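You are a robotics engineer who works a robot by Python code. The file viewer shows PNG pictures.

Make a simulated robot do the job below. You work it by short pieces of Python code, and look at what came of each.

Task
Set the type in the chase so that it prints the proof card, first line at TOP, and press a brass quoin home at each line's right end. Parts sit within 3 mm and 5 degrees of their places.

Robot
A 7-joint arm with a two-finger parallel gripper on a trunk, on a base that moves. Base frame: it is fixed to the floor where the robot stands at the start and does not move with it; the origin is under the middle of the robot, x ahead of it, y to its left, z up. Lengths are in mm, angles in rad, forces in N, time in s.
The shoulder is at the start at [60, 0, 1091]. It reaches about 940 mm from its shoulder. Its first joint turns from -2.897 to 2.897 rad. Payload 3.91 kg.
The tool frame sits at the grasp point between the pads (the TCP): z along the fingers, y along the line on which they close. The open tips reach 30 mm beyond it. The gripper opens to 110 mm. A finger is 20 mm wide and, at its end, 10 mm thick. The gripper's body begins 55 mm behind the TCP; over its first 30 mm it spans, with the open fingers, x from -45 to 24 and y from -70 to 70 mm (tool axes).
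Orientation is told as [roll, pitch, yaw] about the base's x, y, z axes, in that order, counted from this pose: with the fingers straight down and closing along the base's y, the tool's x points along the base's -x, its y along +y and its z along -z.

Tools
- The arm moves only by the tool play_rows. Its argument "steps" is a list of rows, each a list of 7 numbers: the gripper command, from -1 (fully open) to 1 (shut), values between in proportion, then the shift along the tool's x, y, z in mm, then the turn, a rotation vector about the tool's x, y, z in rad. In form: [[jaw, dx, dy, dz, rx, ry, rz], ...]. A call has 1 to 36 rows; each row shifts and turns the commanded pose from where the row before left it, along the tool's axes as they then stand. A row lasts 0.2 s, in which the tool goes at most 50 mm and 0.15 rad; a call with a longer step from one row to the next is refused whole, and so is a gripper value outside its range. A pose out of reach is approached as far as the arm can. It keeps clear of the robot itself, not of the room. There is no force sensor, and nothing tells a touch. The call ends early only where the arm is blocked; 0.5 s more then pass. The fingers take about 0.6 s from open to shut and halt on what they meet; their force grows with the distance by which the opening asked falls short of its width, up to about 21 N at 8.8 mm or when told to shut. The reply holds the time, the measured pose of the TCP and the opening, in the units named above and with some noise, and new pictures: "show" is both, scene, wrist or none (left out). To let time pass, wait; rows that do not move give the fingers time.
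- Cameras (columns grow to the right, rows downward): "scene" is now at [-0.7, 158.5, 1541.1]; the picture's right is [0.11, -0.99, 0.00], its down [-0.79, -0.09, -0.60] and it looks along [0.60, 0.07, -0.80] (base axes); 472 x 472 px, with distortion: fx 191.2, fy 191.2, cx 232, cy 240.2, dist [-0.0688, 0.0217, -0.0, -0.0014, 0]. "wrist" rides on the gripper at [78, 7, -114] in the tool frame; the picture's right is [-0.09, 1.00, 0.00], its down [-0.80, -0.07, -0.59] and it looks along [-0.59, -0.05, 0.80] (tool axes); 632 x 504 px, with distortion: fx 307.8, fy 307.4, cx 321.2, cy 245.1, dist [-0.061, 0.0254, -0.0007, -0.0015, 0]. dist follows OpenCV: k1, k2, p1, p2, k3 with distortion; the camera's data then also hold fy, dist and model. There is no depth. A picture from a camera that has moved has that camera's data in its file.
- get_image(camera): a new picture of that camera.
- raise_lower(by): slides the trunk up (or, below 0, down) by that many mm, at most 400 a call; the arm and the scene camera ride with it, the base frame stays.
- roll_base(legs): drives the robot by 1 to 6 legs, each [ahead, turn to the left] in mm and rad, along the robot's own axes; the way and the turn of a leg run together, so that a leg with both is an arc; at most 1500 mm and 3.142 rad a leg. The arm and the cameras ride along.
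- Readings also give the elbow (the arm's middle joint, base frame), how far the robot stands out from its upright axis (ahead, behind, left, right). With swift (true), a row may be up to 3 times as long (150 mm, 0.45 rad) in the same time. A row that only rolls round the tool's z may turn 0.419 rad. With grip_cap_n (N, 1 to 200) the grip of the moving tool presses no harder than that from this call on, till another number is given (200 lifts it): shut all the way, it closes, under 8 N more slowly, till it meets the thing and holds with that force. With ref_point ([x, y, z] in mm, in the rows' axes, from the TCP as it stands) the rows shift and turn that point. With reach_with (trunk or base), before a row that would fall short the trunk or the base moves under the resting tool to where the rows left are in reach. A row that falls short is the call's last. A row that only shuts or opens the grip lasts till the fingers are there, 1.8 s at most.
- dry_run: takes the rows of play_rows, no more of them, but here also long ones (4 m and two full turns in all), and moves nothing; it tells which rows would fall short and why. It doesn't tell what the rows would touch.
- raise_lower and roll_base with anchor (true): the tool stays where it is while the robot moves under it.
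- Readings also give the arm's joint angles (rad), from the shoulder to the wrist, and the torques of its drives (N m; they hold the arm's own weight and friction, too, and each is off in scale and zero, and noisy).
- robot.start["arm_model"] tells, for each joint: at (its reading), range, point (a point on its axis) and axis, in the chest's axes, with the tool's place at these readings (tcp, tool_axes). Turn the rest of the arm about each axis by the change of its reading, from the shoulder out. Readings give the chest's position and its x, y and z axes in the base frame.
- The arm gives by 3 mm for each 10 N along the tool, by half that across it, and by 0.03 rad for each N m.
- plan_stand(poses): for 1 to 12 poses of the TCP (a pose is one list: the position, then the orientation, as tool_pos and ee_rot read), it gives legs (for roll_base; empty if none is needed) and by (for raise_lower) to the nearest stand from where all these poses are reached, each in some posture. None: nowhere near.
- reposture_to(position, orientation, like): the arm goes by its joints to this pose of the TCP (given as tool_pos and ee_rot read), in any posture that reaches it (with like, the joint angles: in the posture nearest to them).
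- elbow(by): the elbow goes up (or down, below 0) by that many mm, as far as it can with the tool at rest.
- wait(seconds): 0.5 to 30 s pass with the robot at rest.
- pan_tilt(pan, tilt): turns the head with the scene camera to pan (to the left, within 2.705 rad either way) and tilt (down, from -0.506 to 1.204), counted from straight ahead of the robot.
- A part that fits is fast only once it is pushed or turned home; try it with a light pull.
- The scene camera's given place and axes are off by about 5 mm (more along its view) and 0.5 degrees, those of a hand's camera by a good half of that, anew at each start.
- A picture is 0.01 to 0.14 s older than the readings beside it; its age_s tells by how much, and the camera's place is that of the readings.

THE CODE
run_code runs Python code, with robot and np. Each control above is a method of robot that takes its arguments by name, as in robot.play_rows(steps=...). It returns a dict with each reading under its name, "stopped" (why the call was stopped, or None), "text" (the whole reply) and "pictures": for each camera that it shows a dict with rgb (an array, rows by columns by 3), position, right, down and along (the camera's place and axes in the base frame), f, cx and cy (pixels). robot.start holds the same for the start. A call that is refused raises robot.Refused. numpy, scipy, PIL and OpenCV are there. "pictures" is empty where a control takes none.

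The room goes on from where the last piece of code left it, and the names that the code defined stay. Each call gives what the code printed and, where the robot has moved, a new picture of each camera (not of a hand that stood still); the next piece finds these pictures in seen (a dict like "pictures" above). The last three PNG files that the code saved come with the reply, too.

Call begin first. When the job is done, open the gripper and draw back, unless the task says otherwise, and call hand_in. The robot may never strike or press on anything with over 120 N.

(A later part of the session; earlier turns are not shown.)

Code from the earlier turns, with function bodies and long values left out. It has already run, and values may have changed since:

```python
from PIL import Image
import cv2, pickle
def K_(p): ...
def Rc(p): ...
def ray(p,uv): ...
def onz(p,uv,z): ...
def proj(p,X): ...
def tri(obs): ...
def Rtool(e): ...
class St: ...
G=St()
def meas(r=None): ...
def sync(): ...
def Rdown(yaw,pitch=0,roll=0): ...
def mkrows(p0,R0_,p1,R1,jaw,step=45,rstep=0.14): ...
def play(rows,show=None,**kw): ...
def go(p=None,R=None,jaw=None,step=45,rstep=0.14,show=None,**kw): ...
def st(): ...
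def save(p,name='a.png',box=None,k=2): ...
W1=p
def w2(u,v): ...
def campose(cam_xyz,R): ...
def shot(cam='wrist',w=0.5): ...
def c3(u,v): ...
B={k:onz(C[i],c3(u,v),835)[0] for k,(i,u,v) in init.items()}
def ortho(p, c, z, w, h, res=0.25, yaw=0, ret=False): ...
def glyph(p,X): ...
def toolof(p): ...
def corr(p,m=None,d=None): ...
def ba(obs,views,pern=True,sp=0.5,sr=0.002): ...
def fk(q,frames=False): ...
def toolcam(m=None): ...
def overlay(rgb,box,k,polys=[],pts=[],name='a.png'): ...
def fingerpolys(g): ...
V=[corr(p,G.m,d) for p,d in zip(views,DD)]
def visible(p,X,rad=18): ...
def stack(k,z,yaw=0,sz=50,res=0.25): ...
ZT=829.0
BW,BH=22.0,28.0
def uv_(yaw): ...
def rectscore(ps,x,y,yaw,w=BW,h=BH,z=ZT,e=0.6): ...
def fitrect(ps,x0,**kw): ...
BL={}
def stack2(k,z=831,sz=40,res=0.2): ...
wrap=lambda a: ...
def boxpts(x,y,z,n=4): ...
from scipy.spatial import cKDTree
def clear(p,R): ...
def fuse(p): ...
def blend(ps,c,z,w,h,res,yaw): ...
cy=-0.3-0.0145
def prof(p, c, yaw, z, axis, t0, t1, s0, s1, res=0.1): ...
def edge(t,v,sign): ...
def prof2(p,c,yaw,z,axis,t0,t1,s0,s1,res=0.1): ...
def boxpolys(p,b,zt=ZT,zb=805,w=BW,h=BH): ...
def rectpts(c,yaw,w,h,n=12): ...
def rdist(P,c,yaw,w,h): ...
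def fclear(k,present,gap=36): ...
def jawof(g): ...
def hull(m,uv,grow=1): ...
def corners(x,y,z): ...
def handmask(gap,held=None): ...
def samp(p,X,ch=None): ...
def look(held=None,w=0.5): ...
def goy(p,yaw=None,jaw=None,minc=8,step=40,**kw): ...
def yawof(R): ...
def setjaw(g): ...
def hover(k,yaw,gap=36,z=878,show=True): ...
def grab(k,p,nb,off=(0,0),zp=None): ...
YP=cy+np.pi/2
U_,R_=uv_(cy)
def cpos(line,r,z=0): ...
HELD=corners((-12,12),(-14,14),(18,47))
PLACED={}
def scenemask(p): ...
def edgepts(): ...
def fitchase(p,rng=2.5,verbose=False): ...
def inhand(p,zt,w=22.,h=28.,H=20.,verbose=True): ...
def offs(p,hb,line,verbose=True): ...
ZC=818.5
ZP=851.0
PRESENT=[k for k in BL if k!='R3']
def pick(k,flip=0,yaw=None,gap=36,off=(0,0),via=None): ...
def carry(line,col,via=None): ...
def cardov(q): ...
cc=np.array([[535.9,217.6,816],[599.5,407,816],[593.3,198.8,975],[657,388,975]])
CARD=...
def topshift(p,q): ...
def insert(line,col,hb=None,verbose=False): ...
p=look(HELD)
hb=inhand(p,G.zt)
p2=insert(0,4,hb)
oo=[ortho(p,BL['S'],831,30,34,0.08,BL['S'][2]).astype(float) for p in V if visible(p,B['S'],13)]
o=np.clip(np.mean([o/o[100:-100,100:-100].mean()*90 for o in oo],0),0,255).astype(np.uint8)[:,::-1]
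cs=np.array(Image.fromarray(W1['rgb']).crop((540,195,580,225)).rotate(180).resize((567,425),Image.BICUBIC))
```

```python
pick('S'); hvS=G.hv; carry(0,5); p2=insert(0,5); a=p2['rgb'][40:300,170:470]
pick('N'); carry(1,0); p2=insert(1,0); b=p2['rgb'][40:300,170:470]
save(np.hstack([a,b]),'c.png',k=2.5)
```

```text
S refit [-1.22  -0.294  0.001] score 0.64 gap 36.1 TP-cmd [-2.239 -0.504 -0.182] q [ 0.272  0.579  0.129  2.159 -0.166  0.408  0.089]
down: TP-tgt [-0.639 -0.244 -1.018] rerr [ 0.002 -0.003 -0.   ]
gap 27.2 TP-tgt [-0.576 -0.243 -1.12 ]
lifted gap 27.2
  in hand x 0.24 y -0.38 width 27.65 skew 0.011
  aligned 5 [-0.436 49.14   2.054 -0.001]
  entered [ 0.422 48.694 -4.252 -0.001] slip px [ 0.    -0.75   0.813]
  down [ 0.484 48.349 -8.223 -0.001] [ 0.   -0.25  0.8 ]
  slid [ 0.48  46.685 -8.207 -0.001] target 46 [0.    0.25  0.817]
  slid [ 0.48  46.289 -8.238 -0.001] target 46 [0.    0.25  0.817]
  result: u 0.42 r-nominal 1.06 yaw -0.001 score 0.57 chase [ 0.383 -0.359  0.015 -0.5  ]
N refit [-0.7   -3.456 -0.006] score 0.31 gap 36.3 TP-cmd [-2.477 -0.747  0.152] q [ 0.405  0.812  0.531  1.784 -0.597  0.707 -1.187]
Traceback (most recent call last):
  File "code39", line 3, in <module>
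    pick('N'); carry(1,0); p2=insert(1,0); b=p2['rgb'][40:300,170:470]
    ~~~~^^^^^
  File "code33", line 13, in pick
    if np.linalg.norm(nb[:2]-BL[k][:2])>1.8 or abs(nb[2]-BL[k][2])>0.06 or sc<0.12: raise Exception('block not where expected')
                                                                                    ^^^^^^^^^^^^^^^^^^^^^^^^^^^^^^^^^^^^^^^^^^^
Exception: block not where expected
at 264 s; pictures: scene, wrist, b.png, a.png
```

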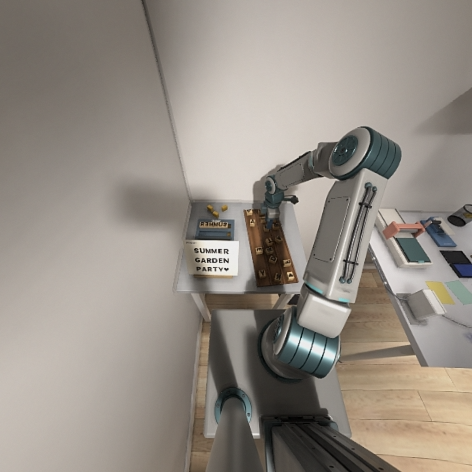

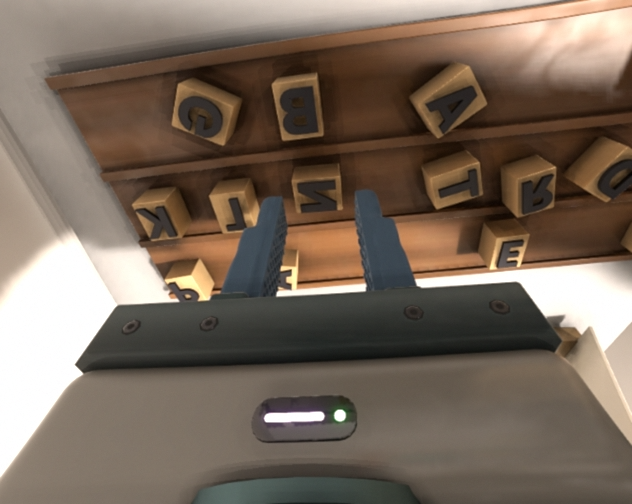

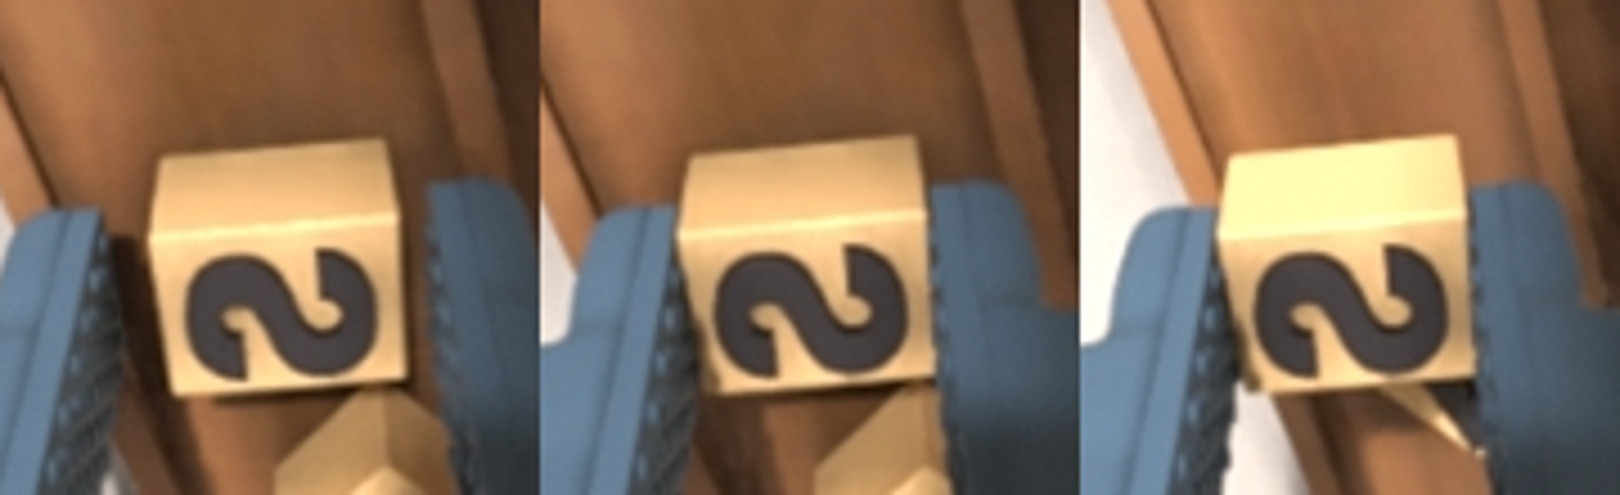

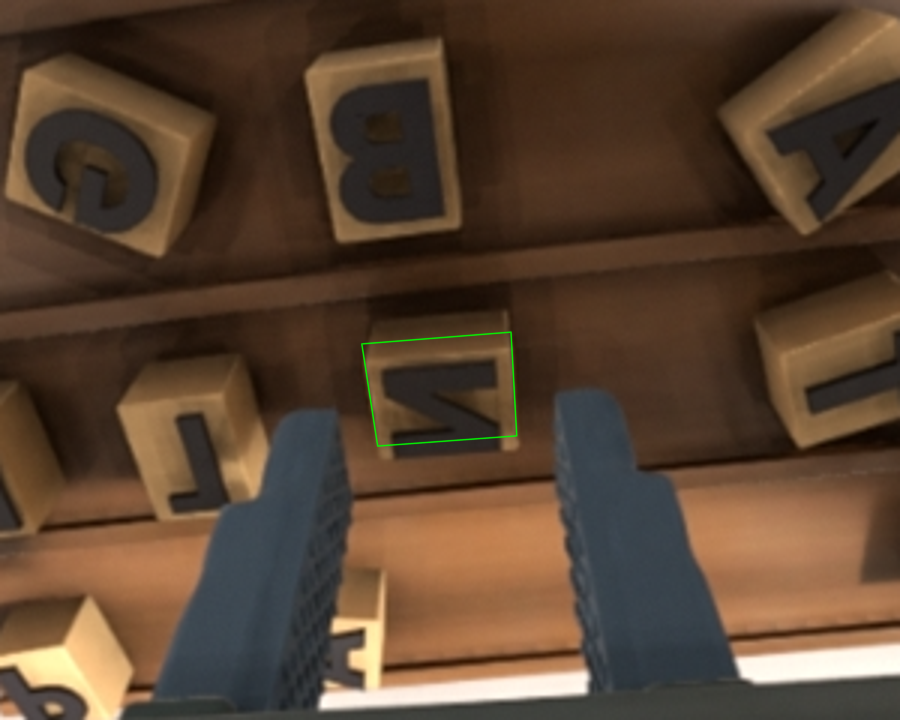

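```python
TEM={}
for k in BL:
    oo=[ortho(p,BL[k],831,24,30,0.2,BL[k][2]).astype(np.float32) for p in V if visible(p,B[k],13)]
    TEM[k]=np.mean([(o[...,0]-o[...,2]*.7)/(o[...,0]-o[...,2]*.7).std() for o in oo],0).astype(np.float32)
def refit(p,k,b=None,z=831,rng=6):
    b=BL[k] if b is None else b; best=(-1,)
    for da in np.arange(-.09,.091,.015):
        o=ortho(p,b,z,24+2*rng,30+2*rng,0.2,b[2]+da).astype(np.float32); o=o[...,0]-o[...,2]*.7
        m=cv2.matchTemplate(o,TEM[k],cv2.TM_CCOEFF_NORMED);i=np.unravel_index(m.argmax(),m.shape)
        if m.max()>best[0]: best=(m.max(),da,i)
    sc,da,i=best;u,r=uv_(b[2]+da)
    c=b[:2]+r[:2]*(i[1]*.2-rng)-u[:2]*(i[0]*.2-rng)
    return np.r_[c,b[2]+da],float(sc)
def hover(k,yaw,gap=36,z=878,show=True):
    b=BL[k]
    goy([b[0],b[1],z],yaw,jawof(gap))
    p=look(); nb,sc=refit(p,k)
    print(k,'refit',nb-b,'score',round(sc,2),'gap',p['gap'],'TP-cmd',p['TP']-G.p,'q',p['q'])
    if show: overlay(p['rgb'],(170,60,470,300),2,boxpolys(p,nb)[:1])
    return p,nb,sc
def pick(k,flip=0,yaw=None,gap=36,off=(0,0),via=None,direct=False):
    ya=wrap(BL[k][2]+np.pi/2+flip*np.pi) if yaw is None else yaw
    G.flip=flip
    G.jaw=jawof(gap)
    if not direct:
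        if G.p[2]<895: goy([*G.p[:2],900])
        mid=np.array(via if via is not None else [700,40,900.])
        goy([750,110,900]) if G.p[1]>130 else None
        goy(mid,ya); goy([*BL[k][:2],900])
    p,nb,sc=hover(k,ya,gap)
    if np.linalg.norm(nb[:2]-BL[k][:2])>2 or abs(nb[2]-BL[k][2])>0.06 or sc<0.6: raise Exception('block not where expected')
    G.hv=p
    p3=grab(k,p,nb,np.array(off)); G.zt=G.grip[1]['TP'][2]-ZT
    if not 26<p3['gap']<28.5: raise Exception('bad grip')
    PRESENT.remove(k); G.k=k
pick('N',direct=True); carry(1,0); p2=insert(1,0); save(p2,'c.png',(120,0,520,300),2.5)
```

```text
N refit [ 0.448 -0.721 -0.015] score 0.89 gap 36.3 TP-cmd [-2.476 -0.713  0.186] q [ 0.405  0.812  0.531  1.784 -0.597  0.707 -1.187]
down: TP-tgt [-0.516 -0.799 -0.427] rerr [ 0.    -0.003 -0.004]
gap 27.2 TP-tgt [-0.381 -0.878 -0.362]
lifted gap 27.2
  in hand x -0.88 y -0.24 width 27.85 skew 0.001
  aligned 1 [  0.015 -60.445   2.299   0.001]
  entered [  0.228 -60.972  -2.386   0.002] slip px [0.    0.25  0.981]
  down [  0.266 -61.465  -8.833   0.002] [0.    0.25  0.972]
  slid [  0.299 -63.298  -8.925   0.   ] target -64 [0.25 0.25 0.97]
  slid [  0.328 -63.247  -8.882  -0.   ] target -64 [0.25  0.25  0.967]
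  result: u 0.39 r-nominal 0.67 yaw 0.006 score 0.53 chase [-0.162  0.471  0.085 -0.215]
at 283 s; pictures: scene, wrist, a.png, b.png, c.png
```

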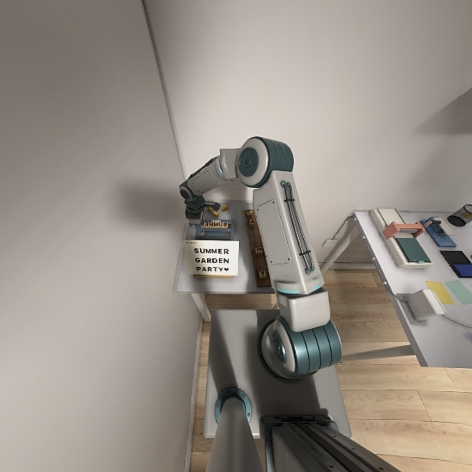

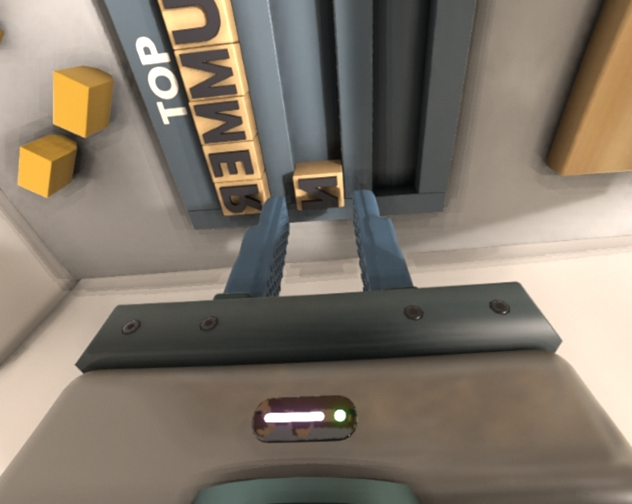

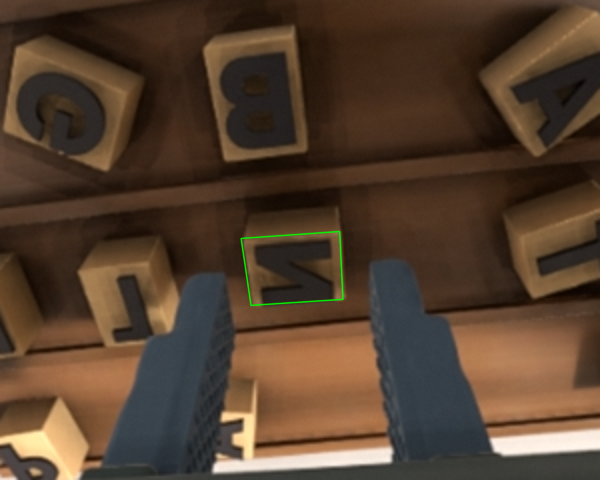

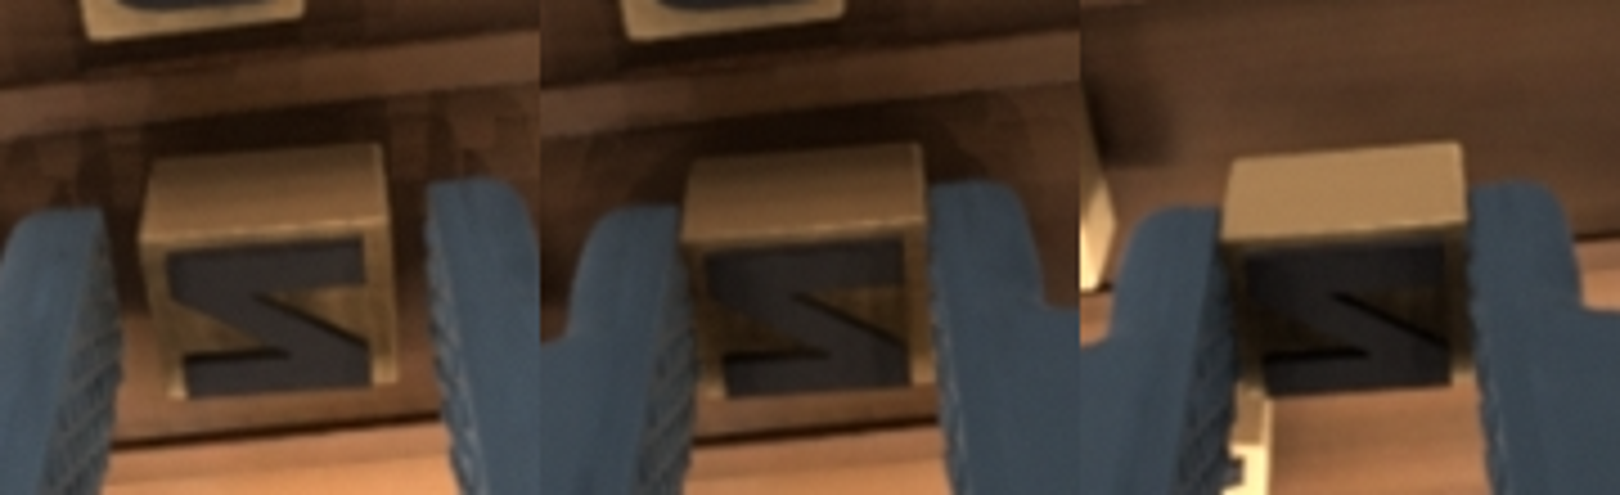

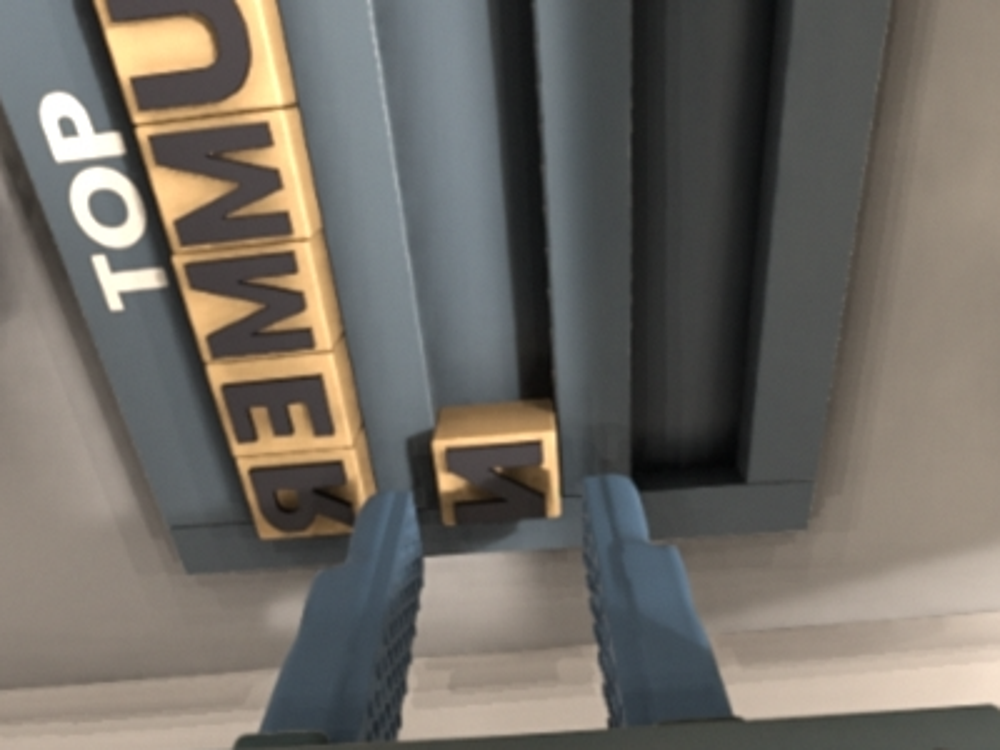

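```python
def bestgrip(k,gaps=(32,33,34),lat=(-3,-2,-1,0,1,2,3)):
    b=BL[k];u,r=uv_(b[2]);res=[]
    for gap in gaps:
        for du in np.arange(-1.5,1.51,.25):
            for dr in lat:
                m=99
                for sg in(1,-1):
                    P=rectpts(b[:2]+u[:2]*(du+sg*(gap/2+5))+r[:2]*dr,b[2],20,10,25)
                    for j in PRESENT:
                        if np.linalg.norm(BL[j][:2]-b[:2])<70:
                            m=min(m,rdist(P,BL[j],BL[j][2],BW,BH),rdist(rectpts(BL[j],BL[j][2],BW,BH),b[:2]+u[:2]*(du+sg*(gap/2+5))+r[:2]*dr,b[2],20,10))
                res.append((round(m,2),gap,du,dr))
    return sorted(res,reverse=True)
res=bestgrip('E1'); print(res[:8]); print([x for x in res if x[3]==0][:5])
print(bestgrip('R2')[:3])
```

```text
[(np.float64(1.88), 34, np.float64(1.0), 3), (np.float64(1.88), 34, np.float64(1.0), 2), (np.float64(1.88), 34, np.float64(1.0), 1), (np.float64(1.88), 34, np.float64(1.0), 0), (np.float64(1.88), 34, np.float64(1.0), -1), (np.float64(1.88), 34, np.float64(1.0), -2), (np.float64(1.88), 34, np.float64(1.0), -3), (np.float64(1.88), 33, np.float64(0.5), 3)]
[(np.float64(1.88), 34, np.float64(1.0), 0), (np.float64(1.88), 33, np.float64(0.5), 0), (np.float64(1.88), 32, np.float64(0.0), 0), (np.float64(1.75), 34, np.float64(1.25), 0), (np.float64(1.75), 33, np.float64(0.75), 0)]
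[(np.float64(2.5), 34, np.float64(-0.5), -3), (np.float64(2.5), 33, np.float64(0.0), -3), (np.float64(2.42), 34, np.float64(-0.5), -2)]
at 283 s; pictures: none, as the robot has not moved
```

```python
k='E1';ya=BL[k][2]+np.pi/2;G.flip=0
goy([*G.p[:2],900]); G.jaw=jawof(40); goy([750,110,900]); goy([700,40,900],ya,jawof(33)); goy([*BL[k][:2],900])
p,nb,sc=hover(k,ya,33,z=875)
def toolrel(p,k):
    nb,sc=refit(p,k); d=p['TR'].T@(np.r_[nb[:2],ZT]-p['TP']); return d,wrap(nb[2]+np.pi/2-yawof(p['TR'])),sc,nb
u,r=uv_(BL[k][2])
for it in range(3):
    d,da,sc,nb=toolrel(p,k); print(d,da,sc)
    want=np.array([0,-0.4+0.5,0])   # block's place in tool axes (tool y = -up)
    e=(d-want);e[2]=0
    if it and abs(e[1])<0.4 and abs(e[0])<1: break
    goy([*(G.p+p['TR']@e)[:2],865],step=6); p=look()
print(toolrel(p,'R2')[0],p['gap'])
save(p,box=(220,120,420,280),k=5)
```

```text
E1 refit [1.505 0.578 0.015] score 0.84 gap 32.9 TP-cmd [-1.027 -1.349 -0.282] q [ 0.62   0.763  0.855  2.227 -1.058  0.639 -2.229]
[ 1.957 -2.254 45.732] 0.017708295416622555 0.8351805806159973
[ 0.107  0.053 36.412] 0.017209066078175628 0.8068915009498596
[-7.132 44.46  36.295] 32.9
at 292 s; pictures: scene, wrist, a.png
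```

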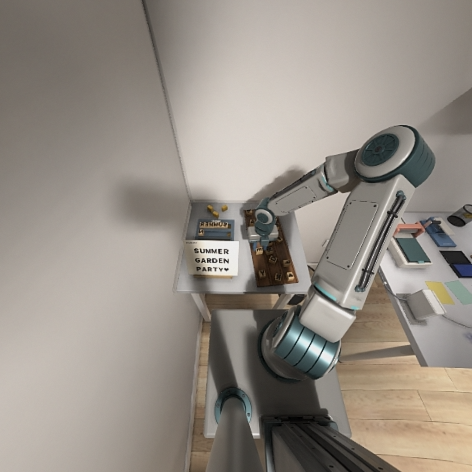

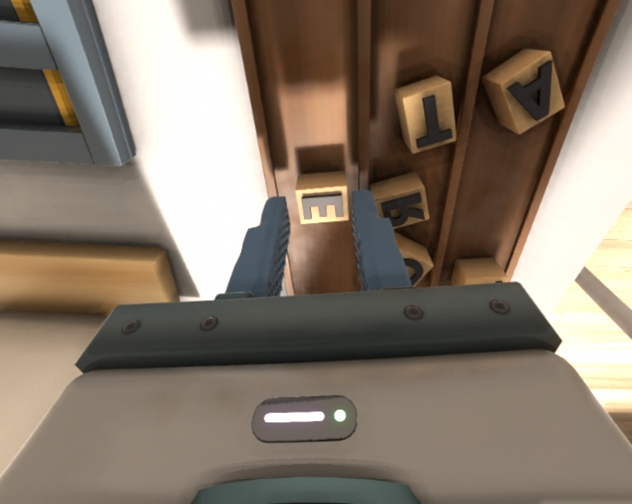

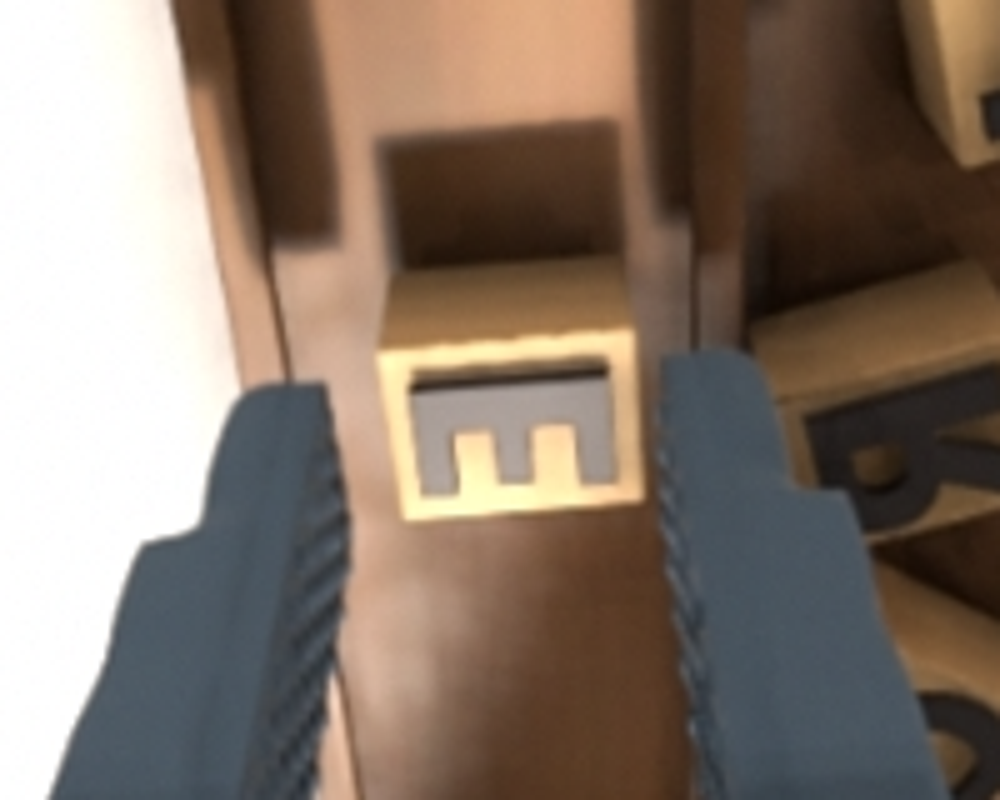

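```python
def finishgrab(k,zp=None,lift=True):
    zp=ZP if zp is None else zp
    goy([*G.p[:2],zp],step=5)
    p1=look(); print('down: TP-cmd',p1['TP']-G.p)
    if p1['TP'][2]-zp>2.5: raise Exception('blocked on the way down')
    setjaw(1.0); p2=look(); print('gap',p2['gap'])
    G.grip=(p1,p2); G.zt=p2['TP'][2]-ZT
    goy(G.p+[0,0,12],step=8); goy(G.p+[0,0,35],step=25)
    p3=look(); print('lifted gap',p3['gap'])
    box=(230,150,430,260)
    save(np.hstack([q['rgb'][box[1]:box[3],box[0]:box[2]] for q in(p1,p2,p3)]),'b.png',k=2.8)
    if k in PRESENT: PRESENT.remove(k)
    return p3
p3=finishgrab('E1'); assert 26<p3['gap']<28.5
carry(1,1); p2=insert(1,1); save(p2,'c.png',(120,0,520,300),2.5)
```

```text
down: TP-cmd [-1.275 -0.431  0.76 ]
gap 26.8
lifted gap 26.8
  in hand x -1.01 y -0.26 width 27.86 skew 0.001
  aligned 1 [ -0.103 -38.576   2.726   0.002]
  entered [  0.219 -38.167  -3.055   0.002] slip px [ 1.25  -0.5    0.933]
Traceback (most recent call last):
  File "code43", line 16, in <module>
    carry(1,1); p2=insert(1,1); save(p2,'c.png',(120,0,520,300),2.5)
                   ~~~~~~^^^^^
  File "code37", line 21, in insert
    if np.abs(sl[:2]).max()>1.01: raise Exception('slipped')
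                                  ^^^^^^^^^^^^^^^^^^^^^^^^^^
Exception: slipped
at 307 s; pictures: scene, wrist, b.png
```

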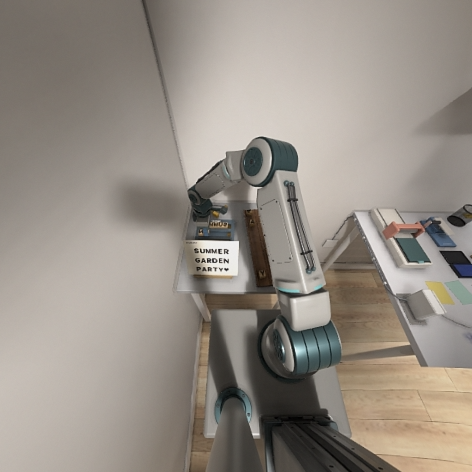

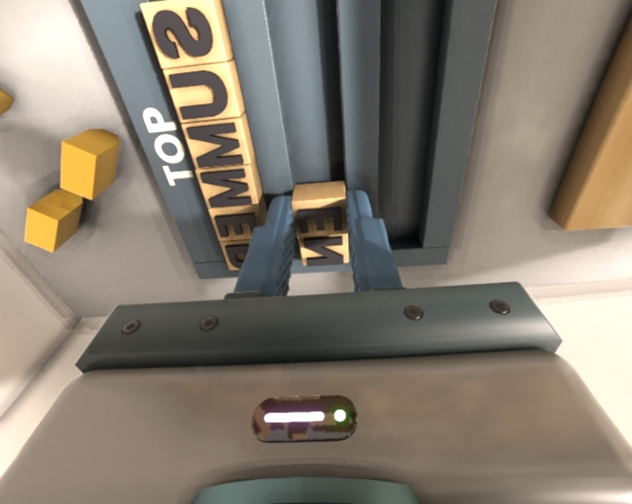

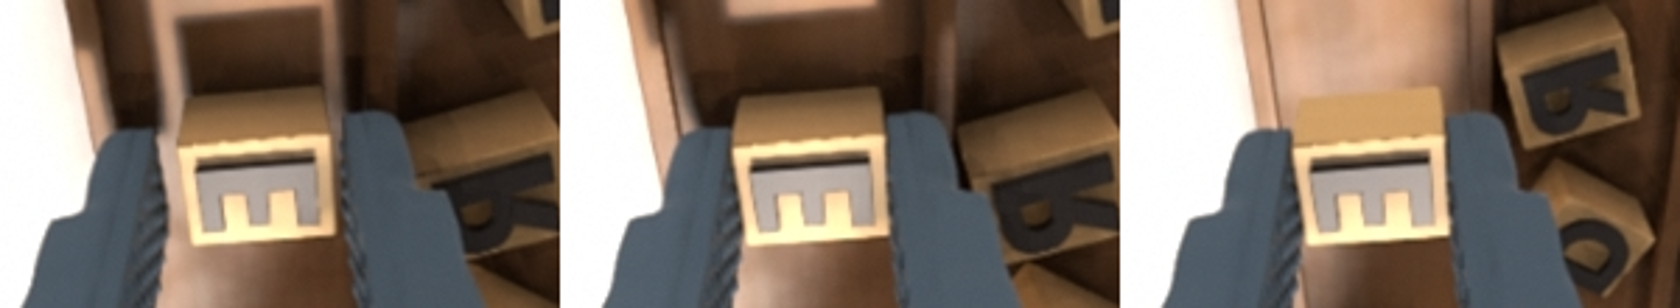

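```python
pa,pb,pc=G.pics[-3:]
for q in (pa,pb,pc): inhand(q,G.zt)
save(np.hstack([q['rgb'][165:275,275:365] for q in(pa,pb,pc)]),k=6)
```

```text
in hand x -1.01 y -0.26 width 27.86 skew 0.001
  in hand x -0.96 y -0.25 width 27.82 skew 0.000
  in hand x -1.01 y -0.16 width 27.77 skew -0.002
at 307 s; pictures: a.png
```

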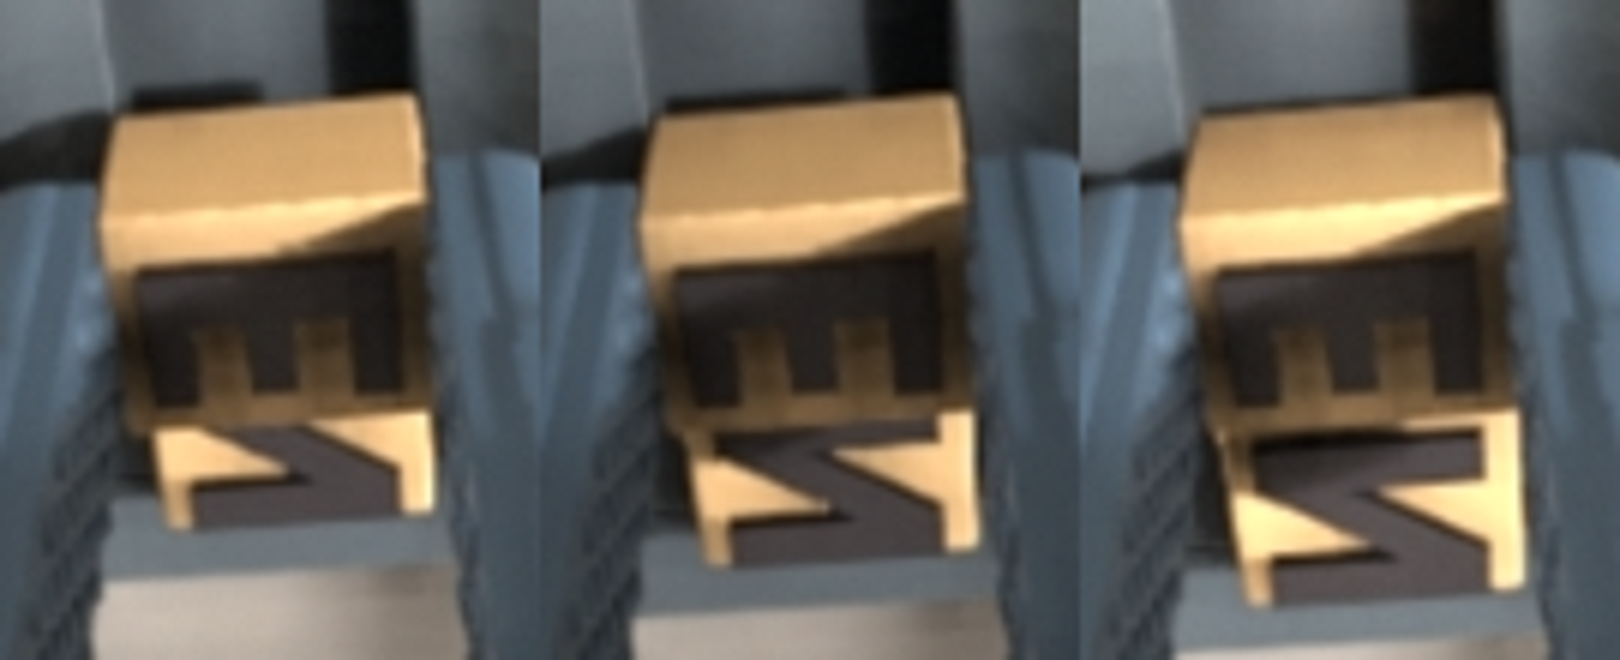

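```python
def slip(p0,p):
    if G.flip: return topshift(p0,p)[1]/2
    return inhand(p,G.zt,verbose=False)[0]-inhand(p0,G.zt,verbose=False)[0]
def seat(line,col,hb,p0,o,verbose=False):
    rt=-64+22*col
    goy(G.p+[0,0,-8.8-o[2]],step=3); p=look(HELD); o=offs(p,hb,line,verbose); sl=slip(p0,p); print('  down',o,round(sl,2))
    if o[2]>-7.3 or abs(sl)>.7: raise Exception('not down')
    for it in range(2):
        goy(G.p+R_*(rt-0.3-o[1]),step=1.5); p=look(HELD); o=offs(p,hb,line,verbose); print('  slid',o,'target',rt,round(slip(p0,p),2))
        if o[1]<rt+0.7: break
    setjaw(jawof(34)); robot.wait(seconds=0.5)
    goy(G.p+[0,0,26],step=9); PLACED[(line,col)]=rt
    p2=look(); G.after=p2
    a=fitchase(p2); c=cpos(line,rt)+U_*a[0]+R_*a[1]
    nb,sc=fitrect([p2],[c[0],c[1],cy],z=ZC+a[3]+10.2); d=np.r_[nb[:2],0]-c
    print('  result: u %.2f r-nominal %.2f yaw %.3f score %.2f'%(d@U_,d@R_,nb[2]-cy,sc),'chase',a)
    return p2
def insert(line,col,hb=None,verbose=False):
    rt=-64+22*col; zt=G.zt
    p=look(HELD); p0=p
    if hb is None: hb=inhand(p,zt)
    o=offs(p,hb,line,verbose); G.hb=hb;G.p0=p0
    if abs(hb[0])>2 or abs(hb[1]+.4)>.6: raise Exception('odd in-hand pose')
    for att in range(3):
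        for it in range(6):
            if it and abs(o[0])<0.32 and o[1]>rt+2 and o[2]<3.2 and abs(o[3])<0.008: break
            zz=2.4 if it==0 else 1.8
            goy(G.p-U_*o[0]*(1 if it==0 else .7)+R_*(rt+3.5-o[1])*(1 if it==0 else .5)+[0,0,zz-o[2]],G.yaw-(o[3] if abs(o[3])>.004 else 0),step=6)
            p=look(HELD); o=offs(p,hb,line,verbose)
        z0=o[2]; print('  aligned',it,o)
        goy(G.p-U_*o[0]*.5+[0,0,-3.0-z0],step=1.6); p=look(HELD); sl=slip(p0,p); o=offs(p,hb,line,verbose); print('  entered',o,'slip',round(sl,2))
        if abs(sl)>.5: raise Exception('slipped')
        if o[2]<-1.6: break
        print('  NOT IN, lifting'); goy(G.p+[0,0,6],step=3); p=look(HELD); o=offs(p,hb,line,verbose)
    else: raise Exception('did not enter')
    return seat(line,col,hb,p0,o,verbose)
p=look(HELD); hb=inhand(p,G.zt); o=offs(p,hb,1)
p2=seat(1,1,hb,p,o); a=p2['rgb'][0:300,120:520]
pick('D'); carry(1,2); p2=insert(1,2); b=p2['rgb'][0:300,120:520]
save(np.hstack([a,b]),'c.png',k=2)
```

```text
in hand x -1.03 y -0.15 width 27.74 skew -0.002
  chase fit du,dr,yaw*100,dz [ 0.316  0.323  0.038 -0.138] n 42 ends 1 mad 0.05
  block u 0.11 r -38.17 bottom-rim -3.05 dyaw 0.0021 tilt u,r -0.0002 0.0024 TP-cmd [-0.509 -1.62   1.43 ]
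  down [  0.121 -38.39   -9.034   0.002] -0.23
  slid [  0.088 -41.575  -9.114   0.002] target -42 -0.2
  result: u 0.35 r-nominal 0.75 yaw 0.002 score 0.58 chase [-0.578 -0.     0.127 -0.295]
D refit [-1.116  0.596 -0.06 ] score 0.9 gap 35.9 TP-cmd [-0.613 -1.345 -0.906] q [ 0.086  0.492  0.033  2.37  -0.044  0.279  0.447]
Traceback (most recent call last):
  File "code45", line 40, in <module>
    pick('D'); carry(1,2); p2=insert(1,2); b=p2['rgb'][0:300,120:520]
    ~~~~^^^^^
  File "code40", line 32, in pick
    if np.linalg.norm(nb[:2]-BL[k][:2])>2 or abs(nb[2]-BL[k][2])>0.06 or sc<0.6: raise Exception('block not where expected')
                                                                                 ^^^^^^^^^^^^^^^^^^^^^^^^^^^^^^^^^^^^^^^^^^^
Exception: block not where expected
at 321 s; pictures: scene, wrist, a.png
```

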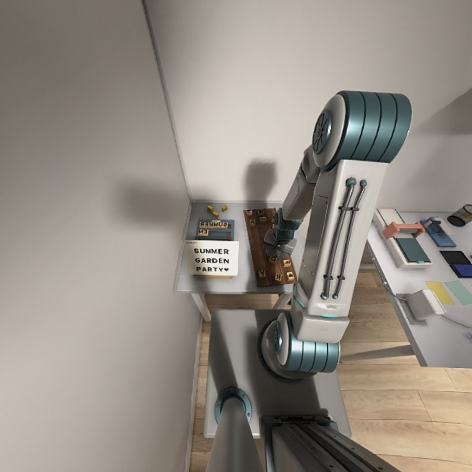

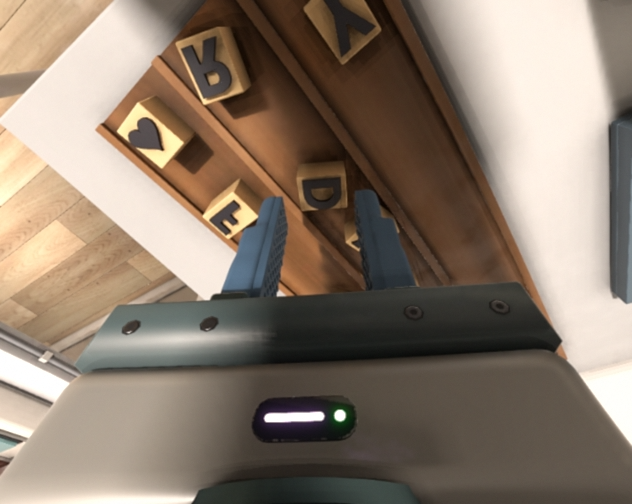

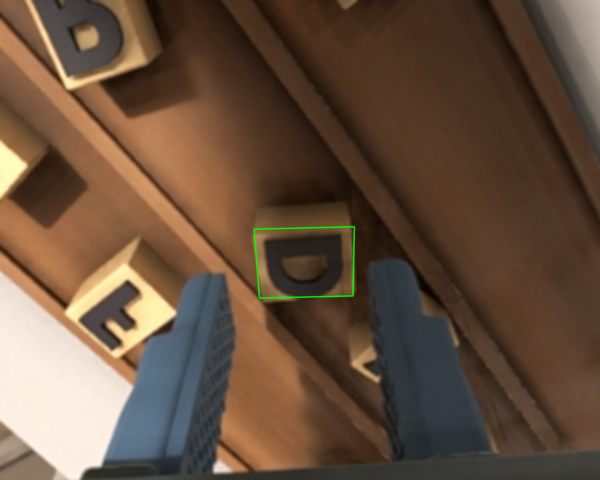

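```python
p=look(); nb,sc=fitrect([p],BL['D']); print(nb-BL['D'],sc)
def pick(k,flip=0,yaw=None,gap=36,off=(0,0),via=None,direct=False):
    ya=wrap(BL[k][2]+np.pi/2+flip*np.pi) if yaw is None else yaw
    G.flip=flip
    G.jaw=jawof(gap)
    if not direct:
        if G.p[2]<895: goy([*G.p[:2],900])
        mid=np.array(via if via is not None else [700,40,900.])
        goy([750,110,900]) if G.p[1]>130 else None
        goy(mid,ya); goy([*BL[k][:2],900])
    p,nb,sc=hover(k,ya,gap)
    if np.linalg.norm(nb[:2]-BL[k][:2])>2.2 or abs(nb[2]-BL[k][2])>0.08 or sc<0.6: raise Exception('block not where expected')
    G.hv=p
    p3=grab(k,p,nb,np.array(off)); G.zt=G.grip[1]['TP'][2]-ZT
    if not 26<p3['gap']<28.5: raise Exception('bad grip')
    PRESENT.remove(k); G.k=k
pick('D',direct=True); carry(1,2); p2=insert(1,2); a=p2['rgb'][0:300,120:520]
pick('R2',yaw=BL['R2'][2]+np.pi/2); carry(1,3); p2=insert(1,3); b=p2['rgb'][0:300,120:520]
save(np.hstack([a,b]),'c.png',k=2)
```

```text
[-0.633  0.18   0.011] 0.3581734299659729
D refit [-1.261  0.459 -0.06 ] score 0.9 gap 35.9 TP-cmd [-0.652 -1.455 -0.906] q [ 0.087  0.492  0.033  2.37  -0.044  0.279  0.447]
down: TP-tgt [-0.266 -0.374 -0.683] rerr [ 0.004 -0.001  0.002]
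gap 27.0 TP-tgt [-0.203 -0.34  -0.752]
lifted gap 27.0
  in hand x -0.52 y -0.34 width 27.79 skew 0.003
  aligned 2 [  0.205 -16.436   1.925   0.004]
  entered [  0.16  -16.738  -3.247   0.005] slip -0.01
  down [  0.17  -16.945  -8.741   0.005] -0.27
  slid [  0.182 -19.064  -8.744   0.004] target -20 -0.24
  slid [  0.184 -19.524  -8.728   0.004] target -20 -0.25
  result: u 0.33 r-nominal 1.22 yaw 0.005 score 0.56 chase [ 0.909  0.     0.028 -1.051]
R2 refit [0.571 0.44  0.   ] score 0.73 gap 35.9 TP-cmd [-0.665 -2.131  1.088] q [ 0.784  0.785  0.918  2.234 -1.093  0.679 -2.555]
down: TP-tgt [-0.543  0.112  0.273] rerr [ 0.004 -0.005 -0.002]
gap 27.0 TP-tgt [-0.515  0.114  0.21 ]
lifted gap 27.0
  in hand x 0.00 y -0.26 width 27.91 skew -0.003
  aligned 4 [-0.257  5.503  1.909 -0.   ]
  entered [-0.234  6.179 -2.976 -0.   ] slip 0.03
  down [ 0.105  5.583 -8.462 -0.   ] -0.23
  slid [ 0.191  2.498 -8.765 -0.   ] target 2 -0.25
  result: u 0.26 r-nominal 0.97 yaw -0.002 score 0.57 chase [ 0.273  0.219 -0.01   0.135]
at 375 s; pictures: scene, wrist, a.png, b.png, c.png
```

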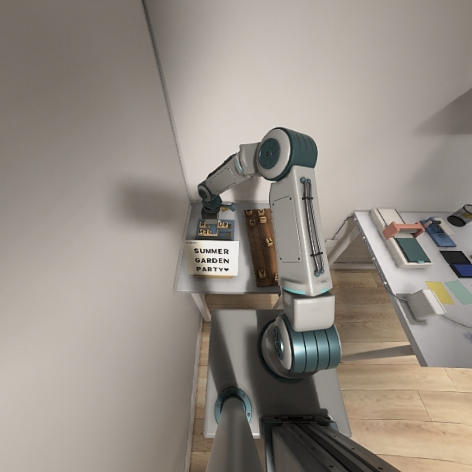

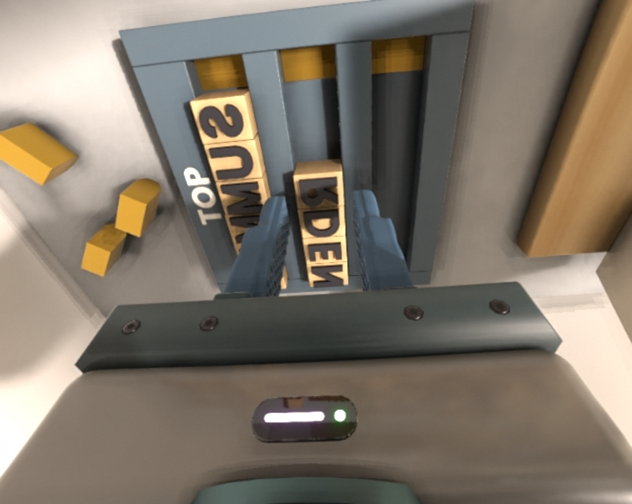

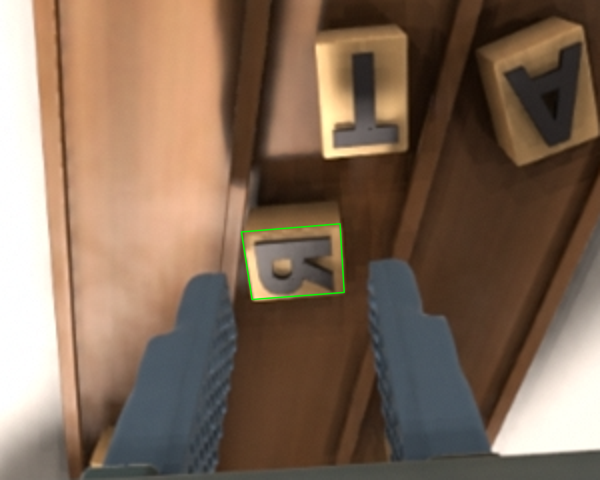

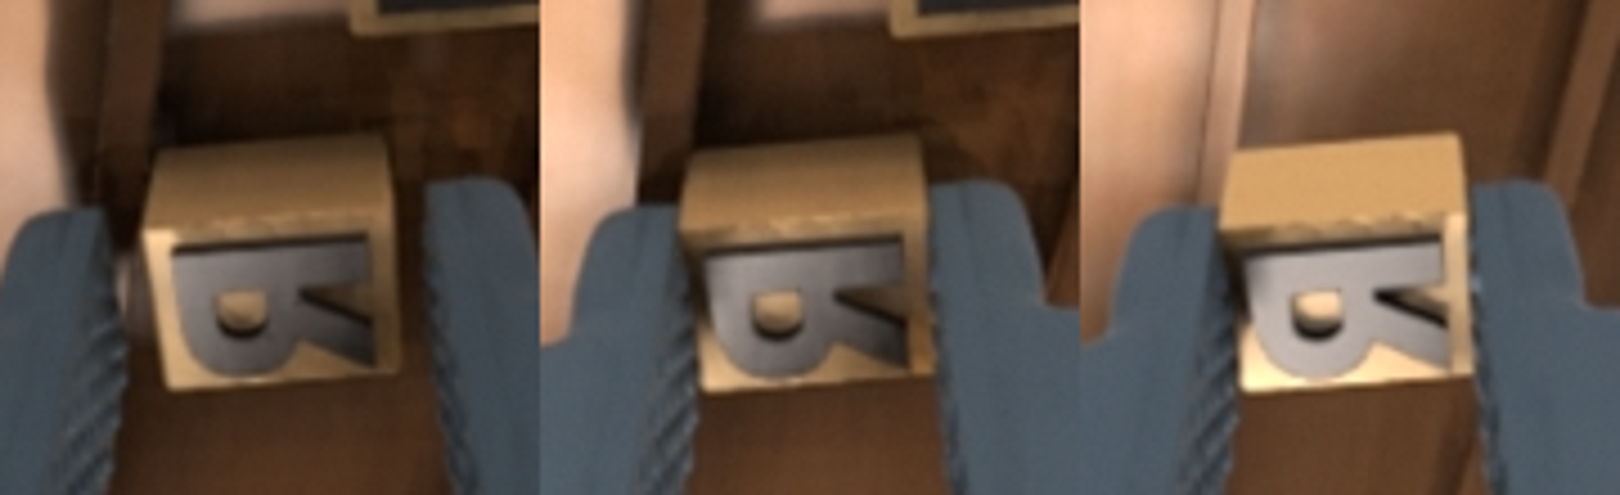

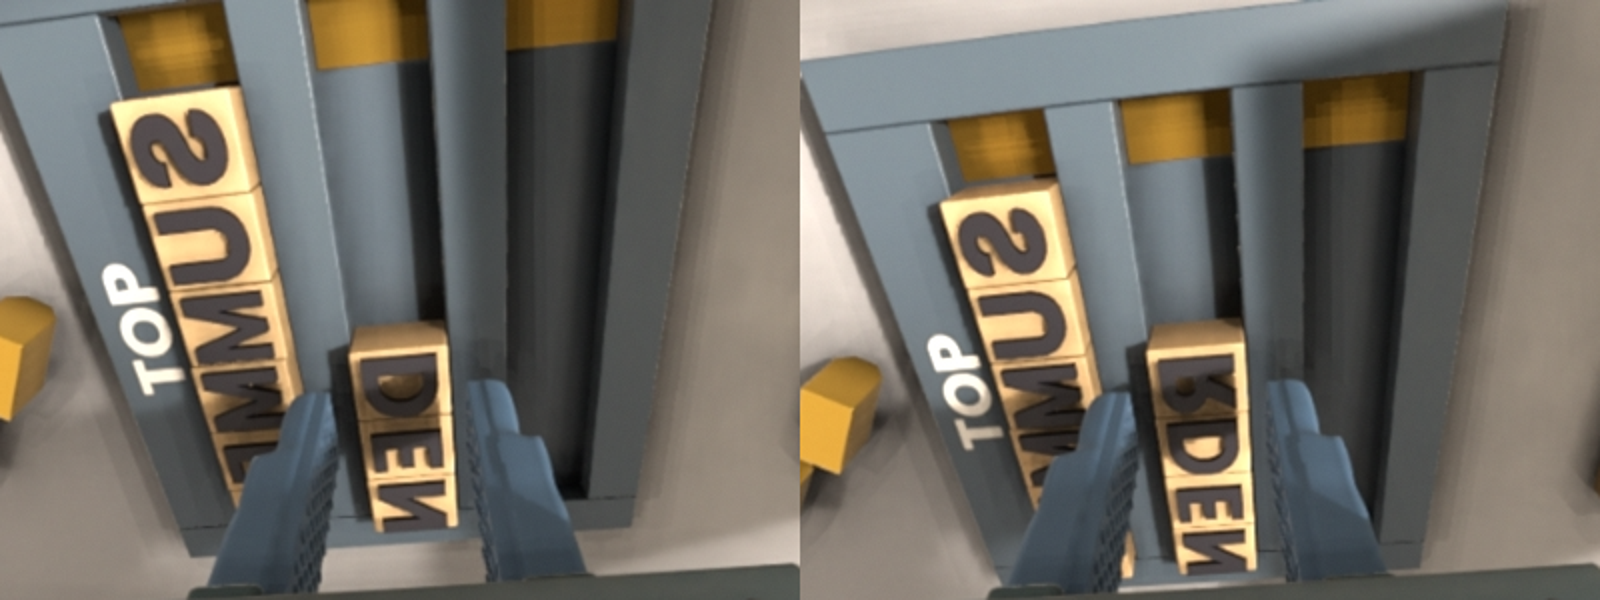

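```python
print(fclear('A1',PRESENT),fclear('G',PRESENT))
pick('A1'); carry(1,4); p2=insert(1,4); a=p2['rgb'][0:300,120:520]
pick('G'); carry(1,5); p2=insert(1,5); b=p2['rgb'][0:300,120:520]
save(np.hstack([a,b]),'c.png',k=2)
```

```text
(18.3, 'T') (9.3, 'B')
A1 refit [-0.264  0.103  0.03 ] score 0.87 gap 36.3 TP-cmd [-1.358 -0.837  1.35 ] q [ 0.089  0.632 -0.047  2.019  0.059  0.49   0.714]
down: TP-tgt [ 0.8   -0.869  1.207] rerr [ 0.    -0.     0.004]
gap 27.1 TP-tgt [ 1.13  -0.655  1.33 ]
lifted gap 27.1
  in hand x 0.49 y -0.30 width 27.97 skew -0.012
  aligned 3 [-0.299 27.239  1.146  0.002]
  entered [-0.193 28.039 -2.584  0.002] slip 0.04
  down [-0.568 27.711 -9.311  0.002] -0.21
  slid [-0.533 24.388 -8.703  0.002] target 24 -0.23
  result: u -0.21 r-nominal -2.20 yaw -0.010 score 0.52 chase [ 0.449 -0.321 -0.106 -0.189]
G refit [ 0.986 -1.322  0.03 ] score 0.87 gap 35.9 TP-cmd [-2.631 -2.004  1.445] q [ 0.391  0.902  0.447  1.536 -0.482  0.813 -0.904]
down: TP-tgt [-1.366 -0.914  0.77 ] rerr [ 0.002 -0.002  0.001]
gap 27.0 TP-tgt [-0.915 -0.723  0.83 ]
lifted gap 27.0
  in hand x -1.01 y -0.40 width 27.64 skew 0.006
  aligned 1 [ 0.212 49.517  2.903 -0.001]
  entered [ 0.081 50.22  -2.46  -0.001] slip -0.47
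  down [ 0.132 49.556 -8.897 -0.001] -2.48
Traceback (most recent call last):
  File "code47", line 4, in <module>
    pick('G'); carry(1,5); p2=insert(1,5); b=p2['rgb'][0:300,120:520]
                              ~~~~~~^^^^^
  File "code45", line 37, in insert
    return seat(line,col,hb,p0,o,verbose)
  File "code45", line 8, in seat
    if o[2]>-7.3 or abs(sl)>.7: raise Exception('not down')
                                ^^^^^^^^^^^^^^^^^^^^^^^^^^^
Exception: not down
at 426 s; pictures: scene, wrist, a.png, b.png
```

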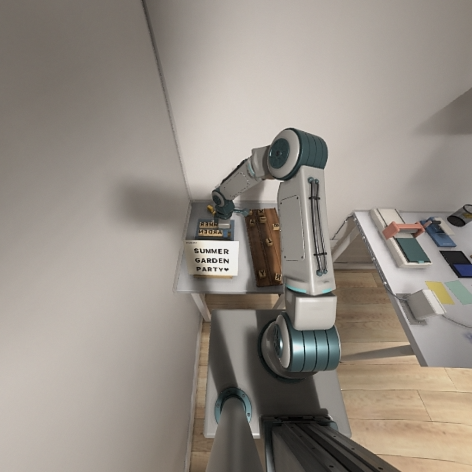

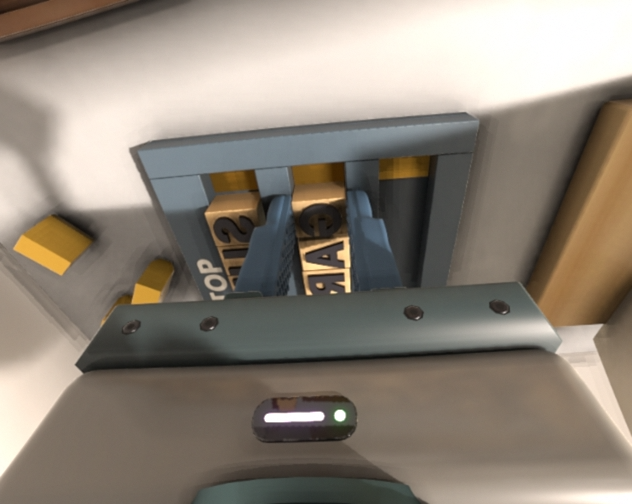

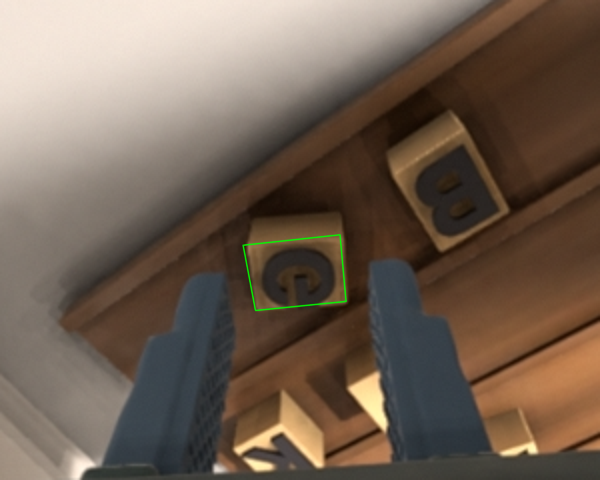

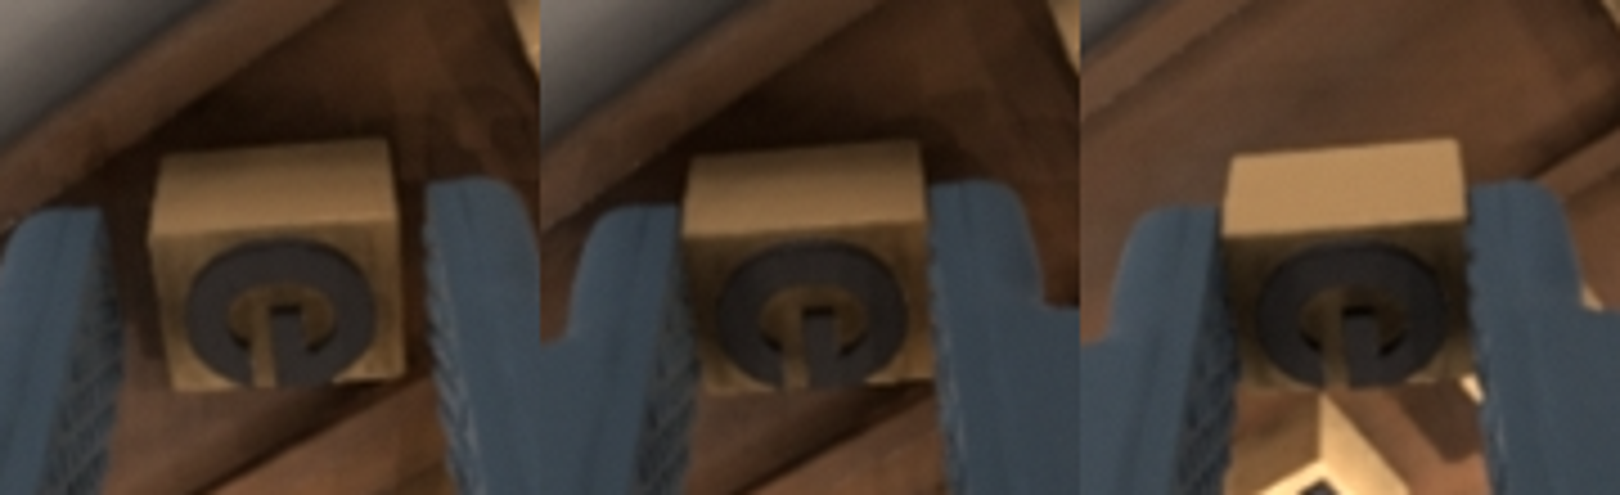

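```python
pa,pb,pc=G.pics[-4],G.pics[-2],G.pics[-1]
print(topshift(G.p0,pc))
save(np.hstack([q['rgb'][165:295,275:365] for q in(pa,pb,pc)]),k=6)
```

```text
[0.    0.5   0.929]
at 426 s; pictures: a.png
```

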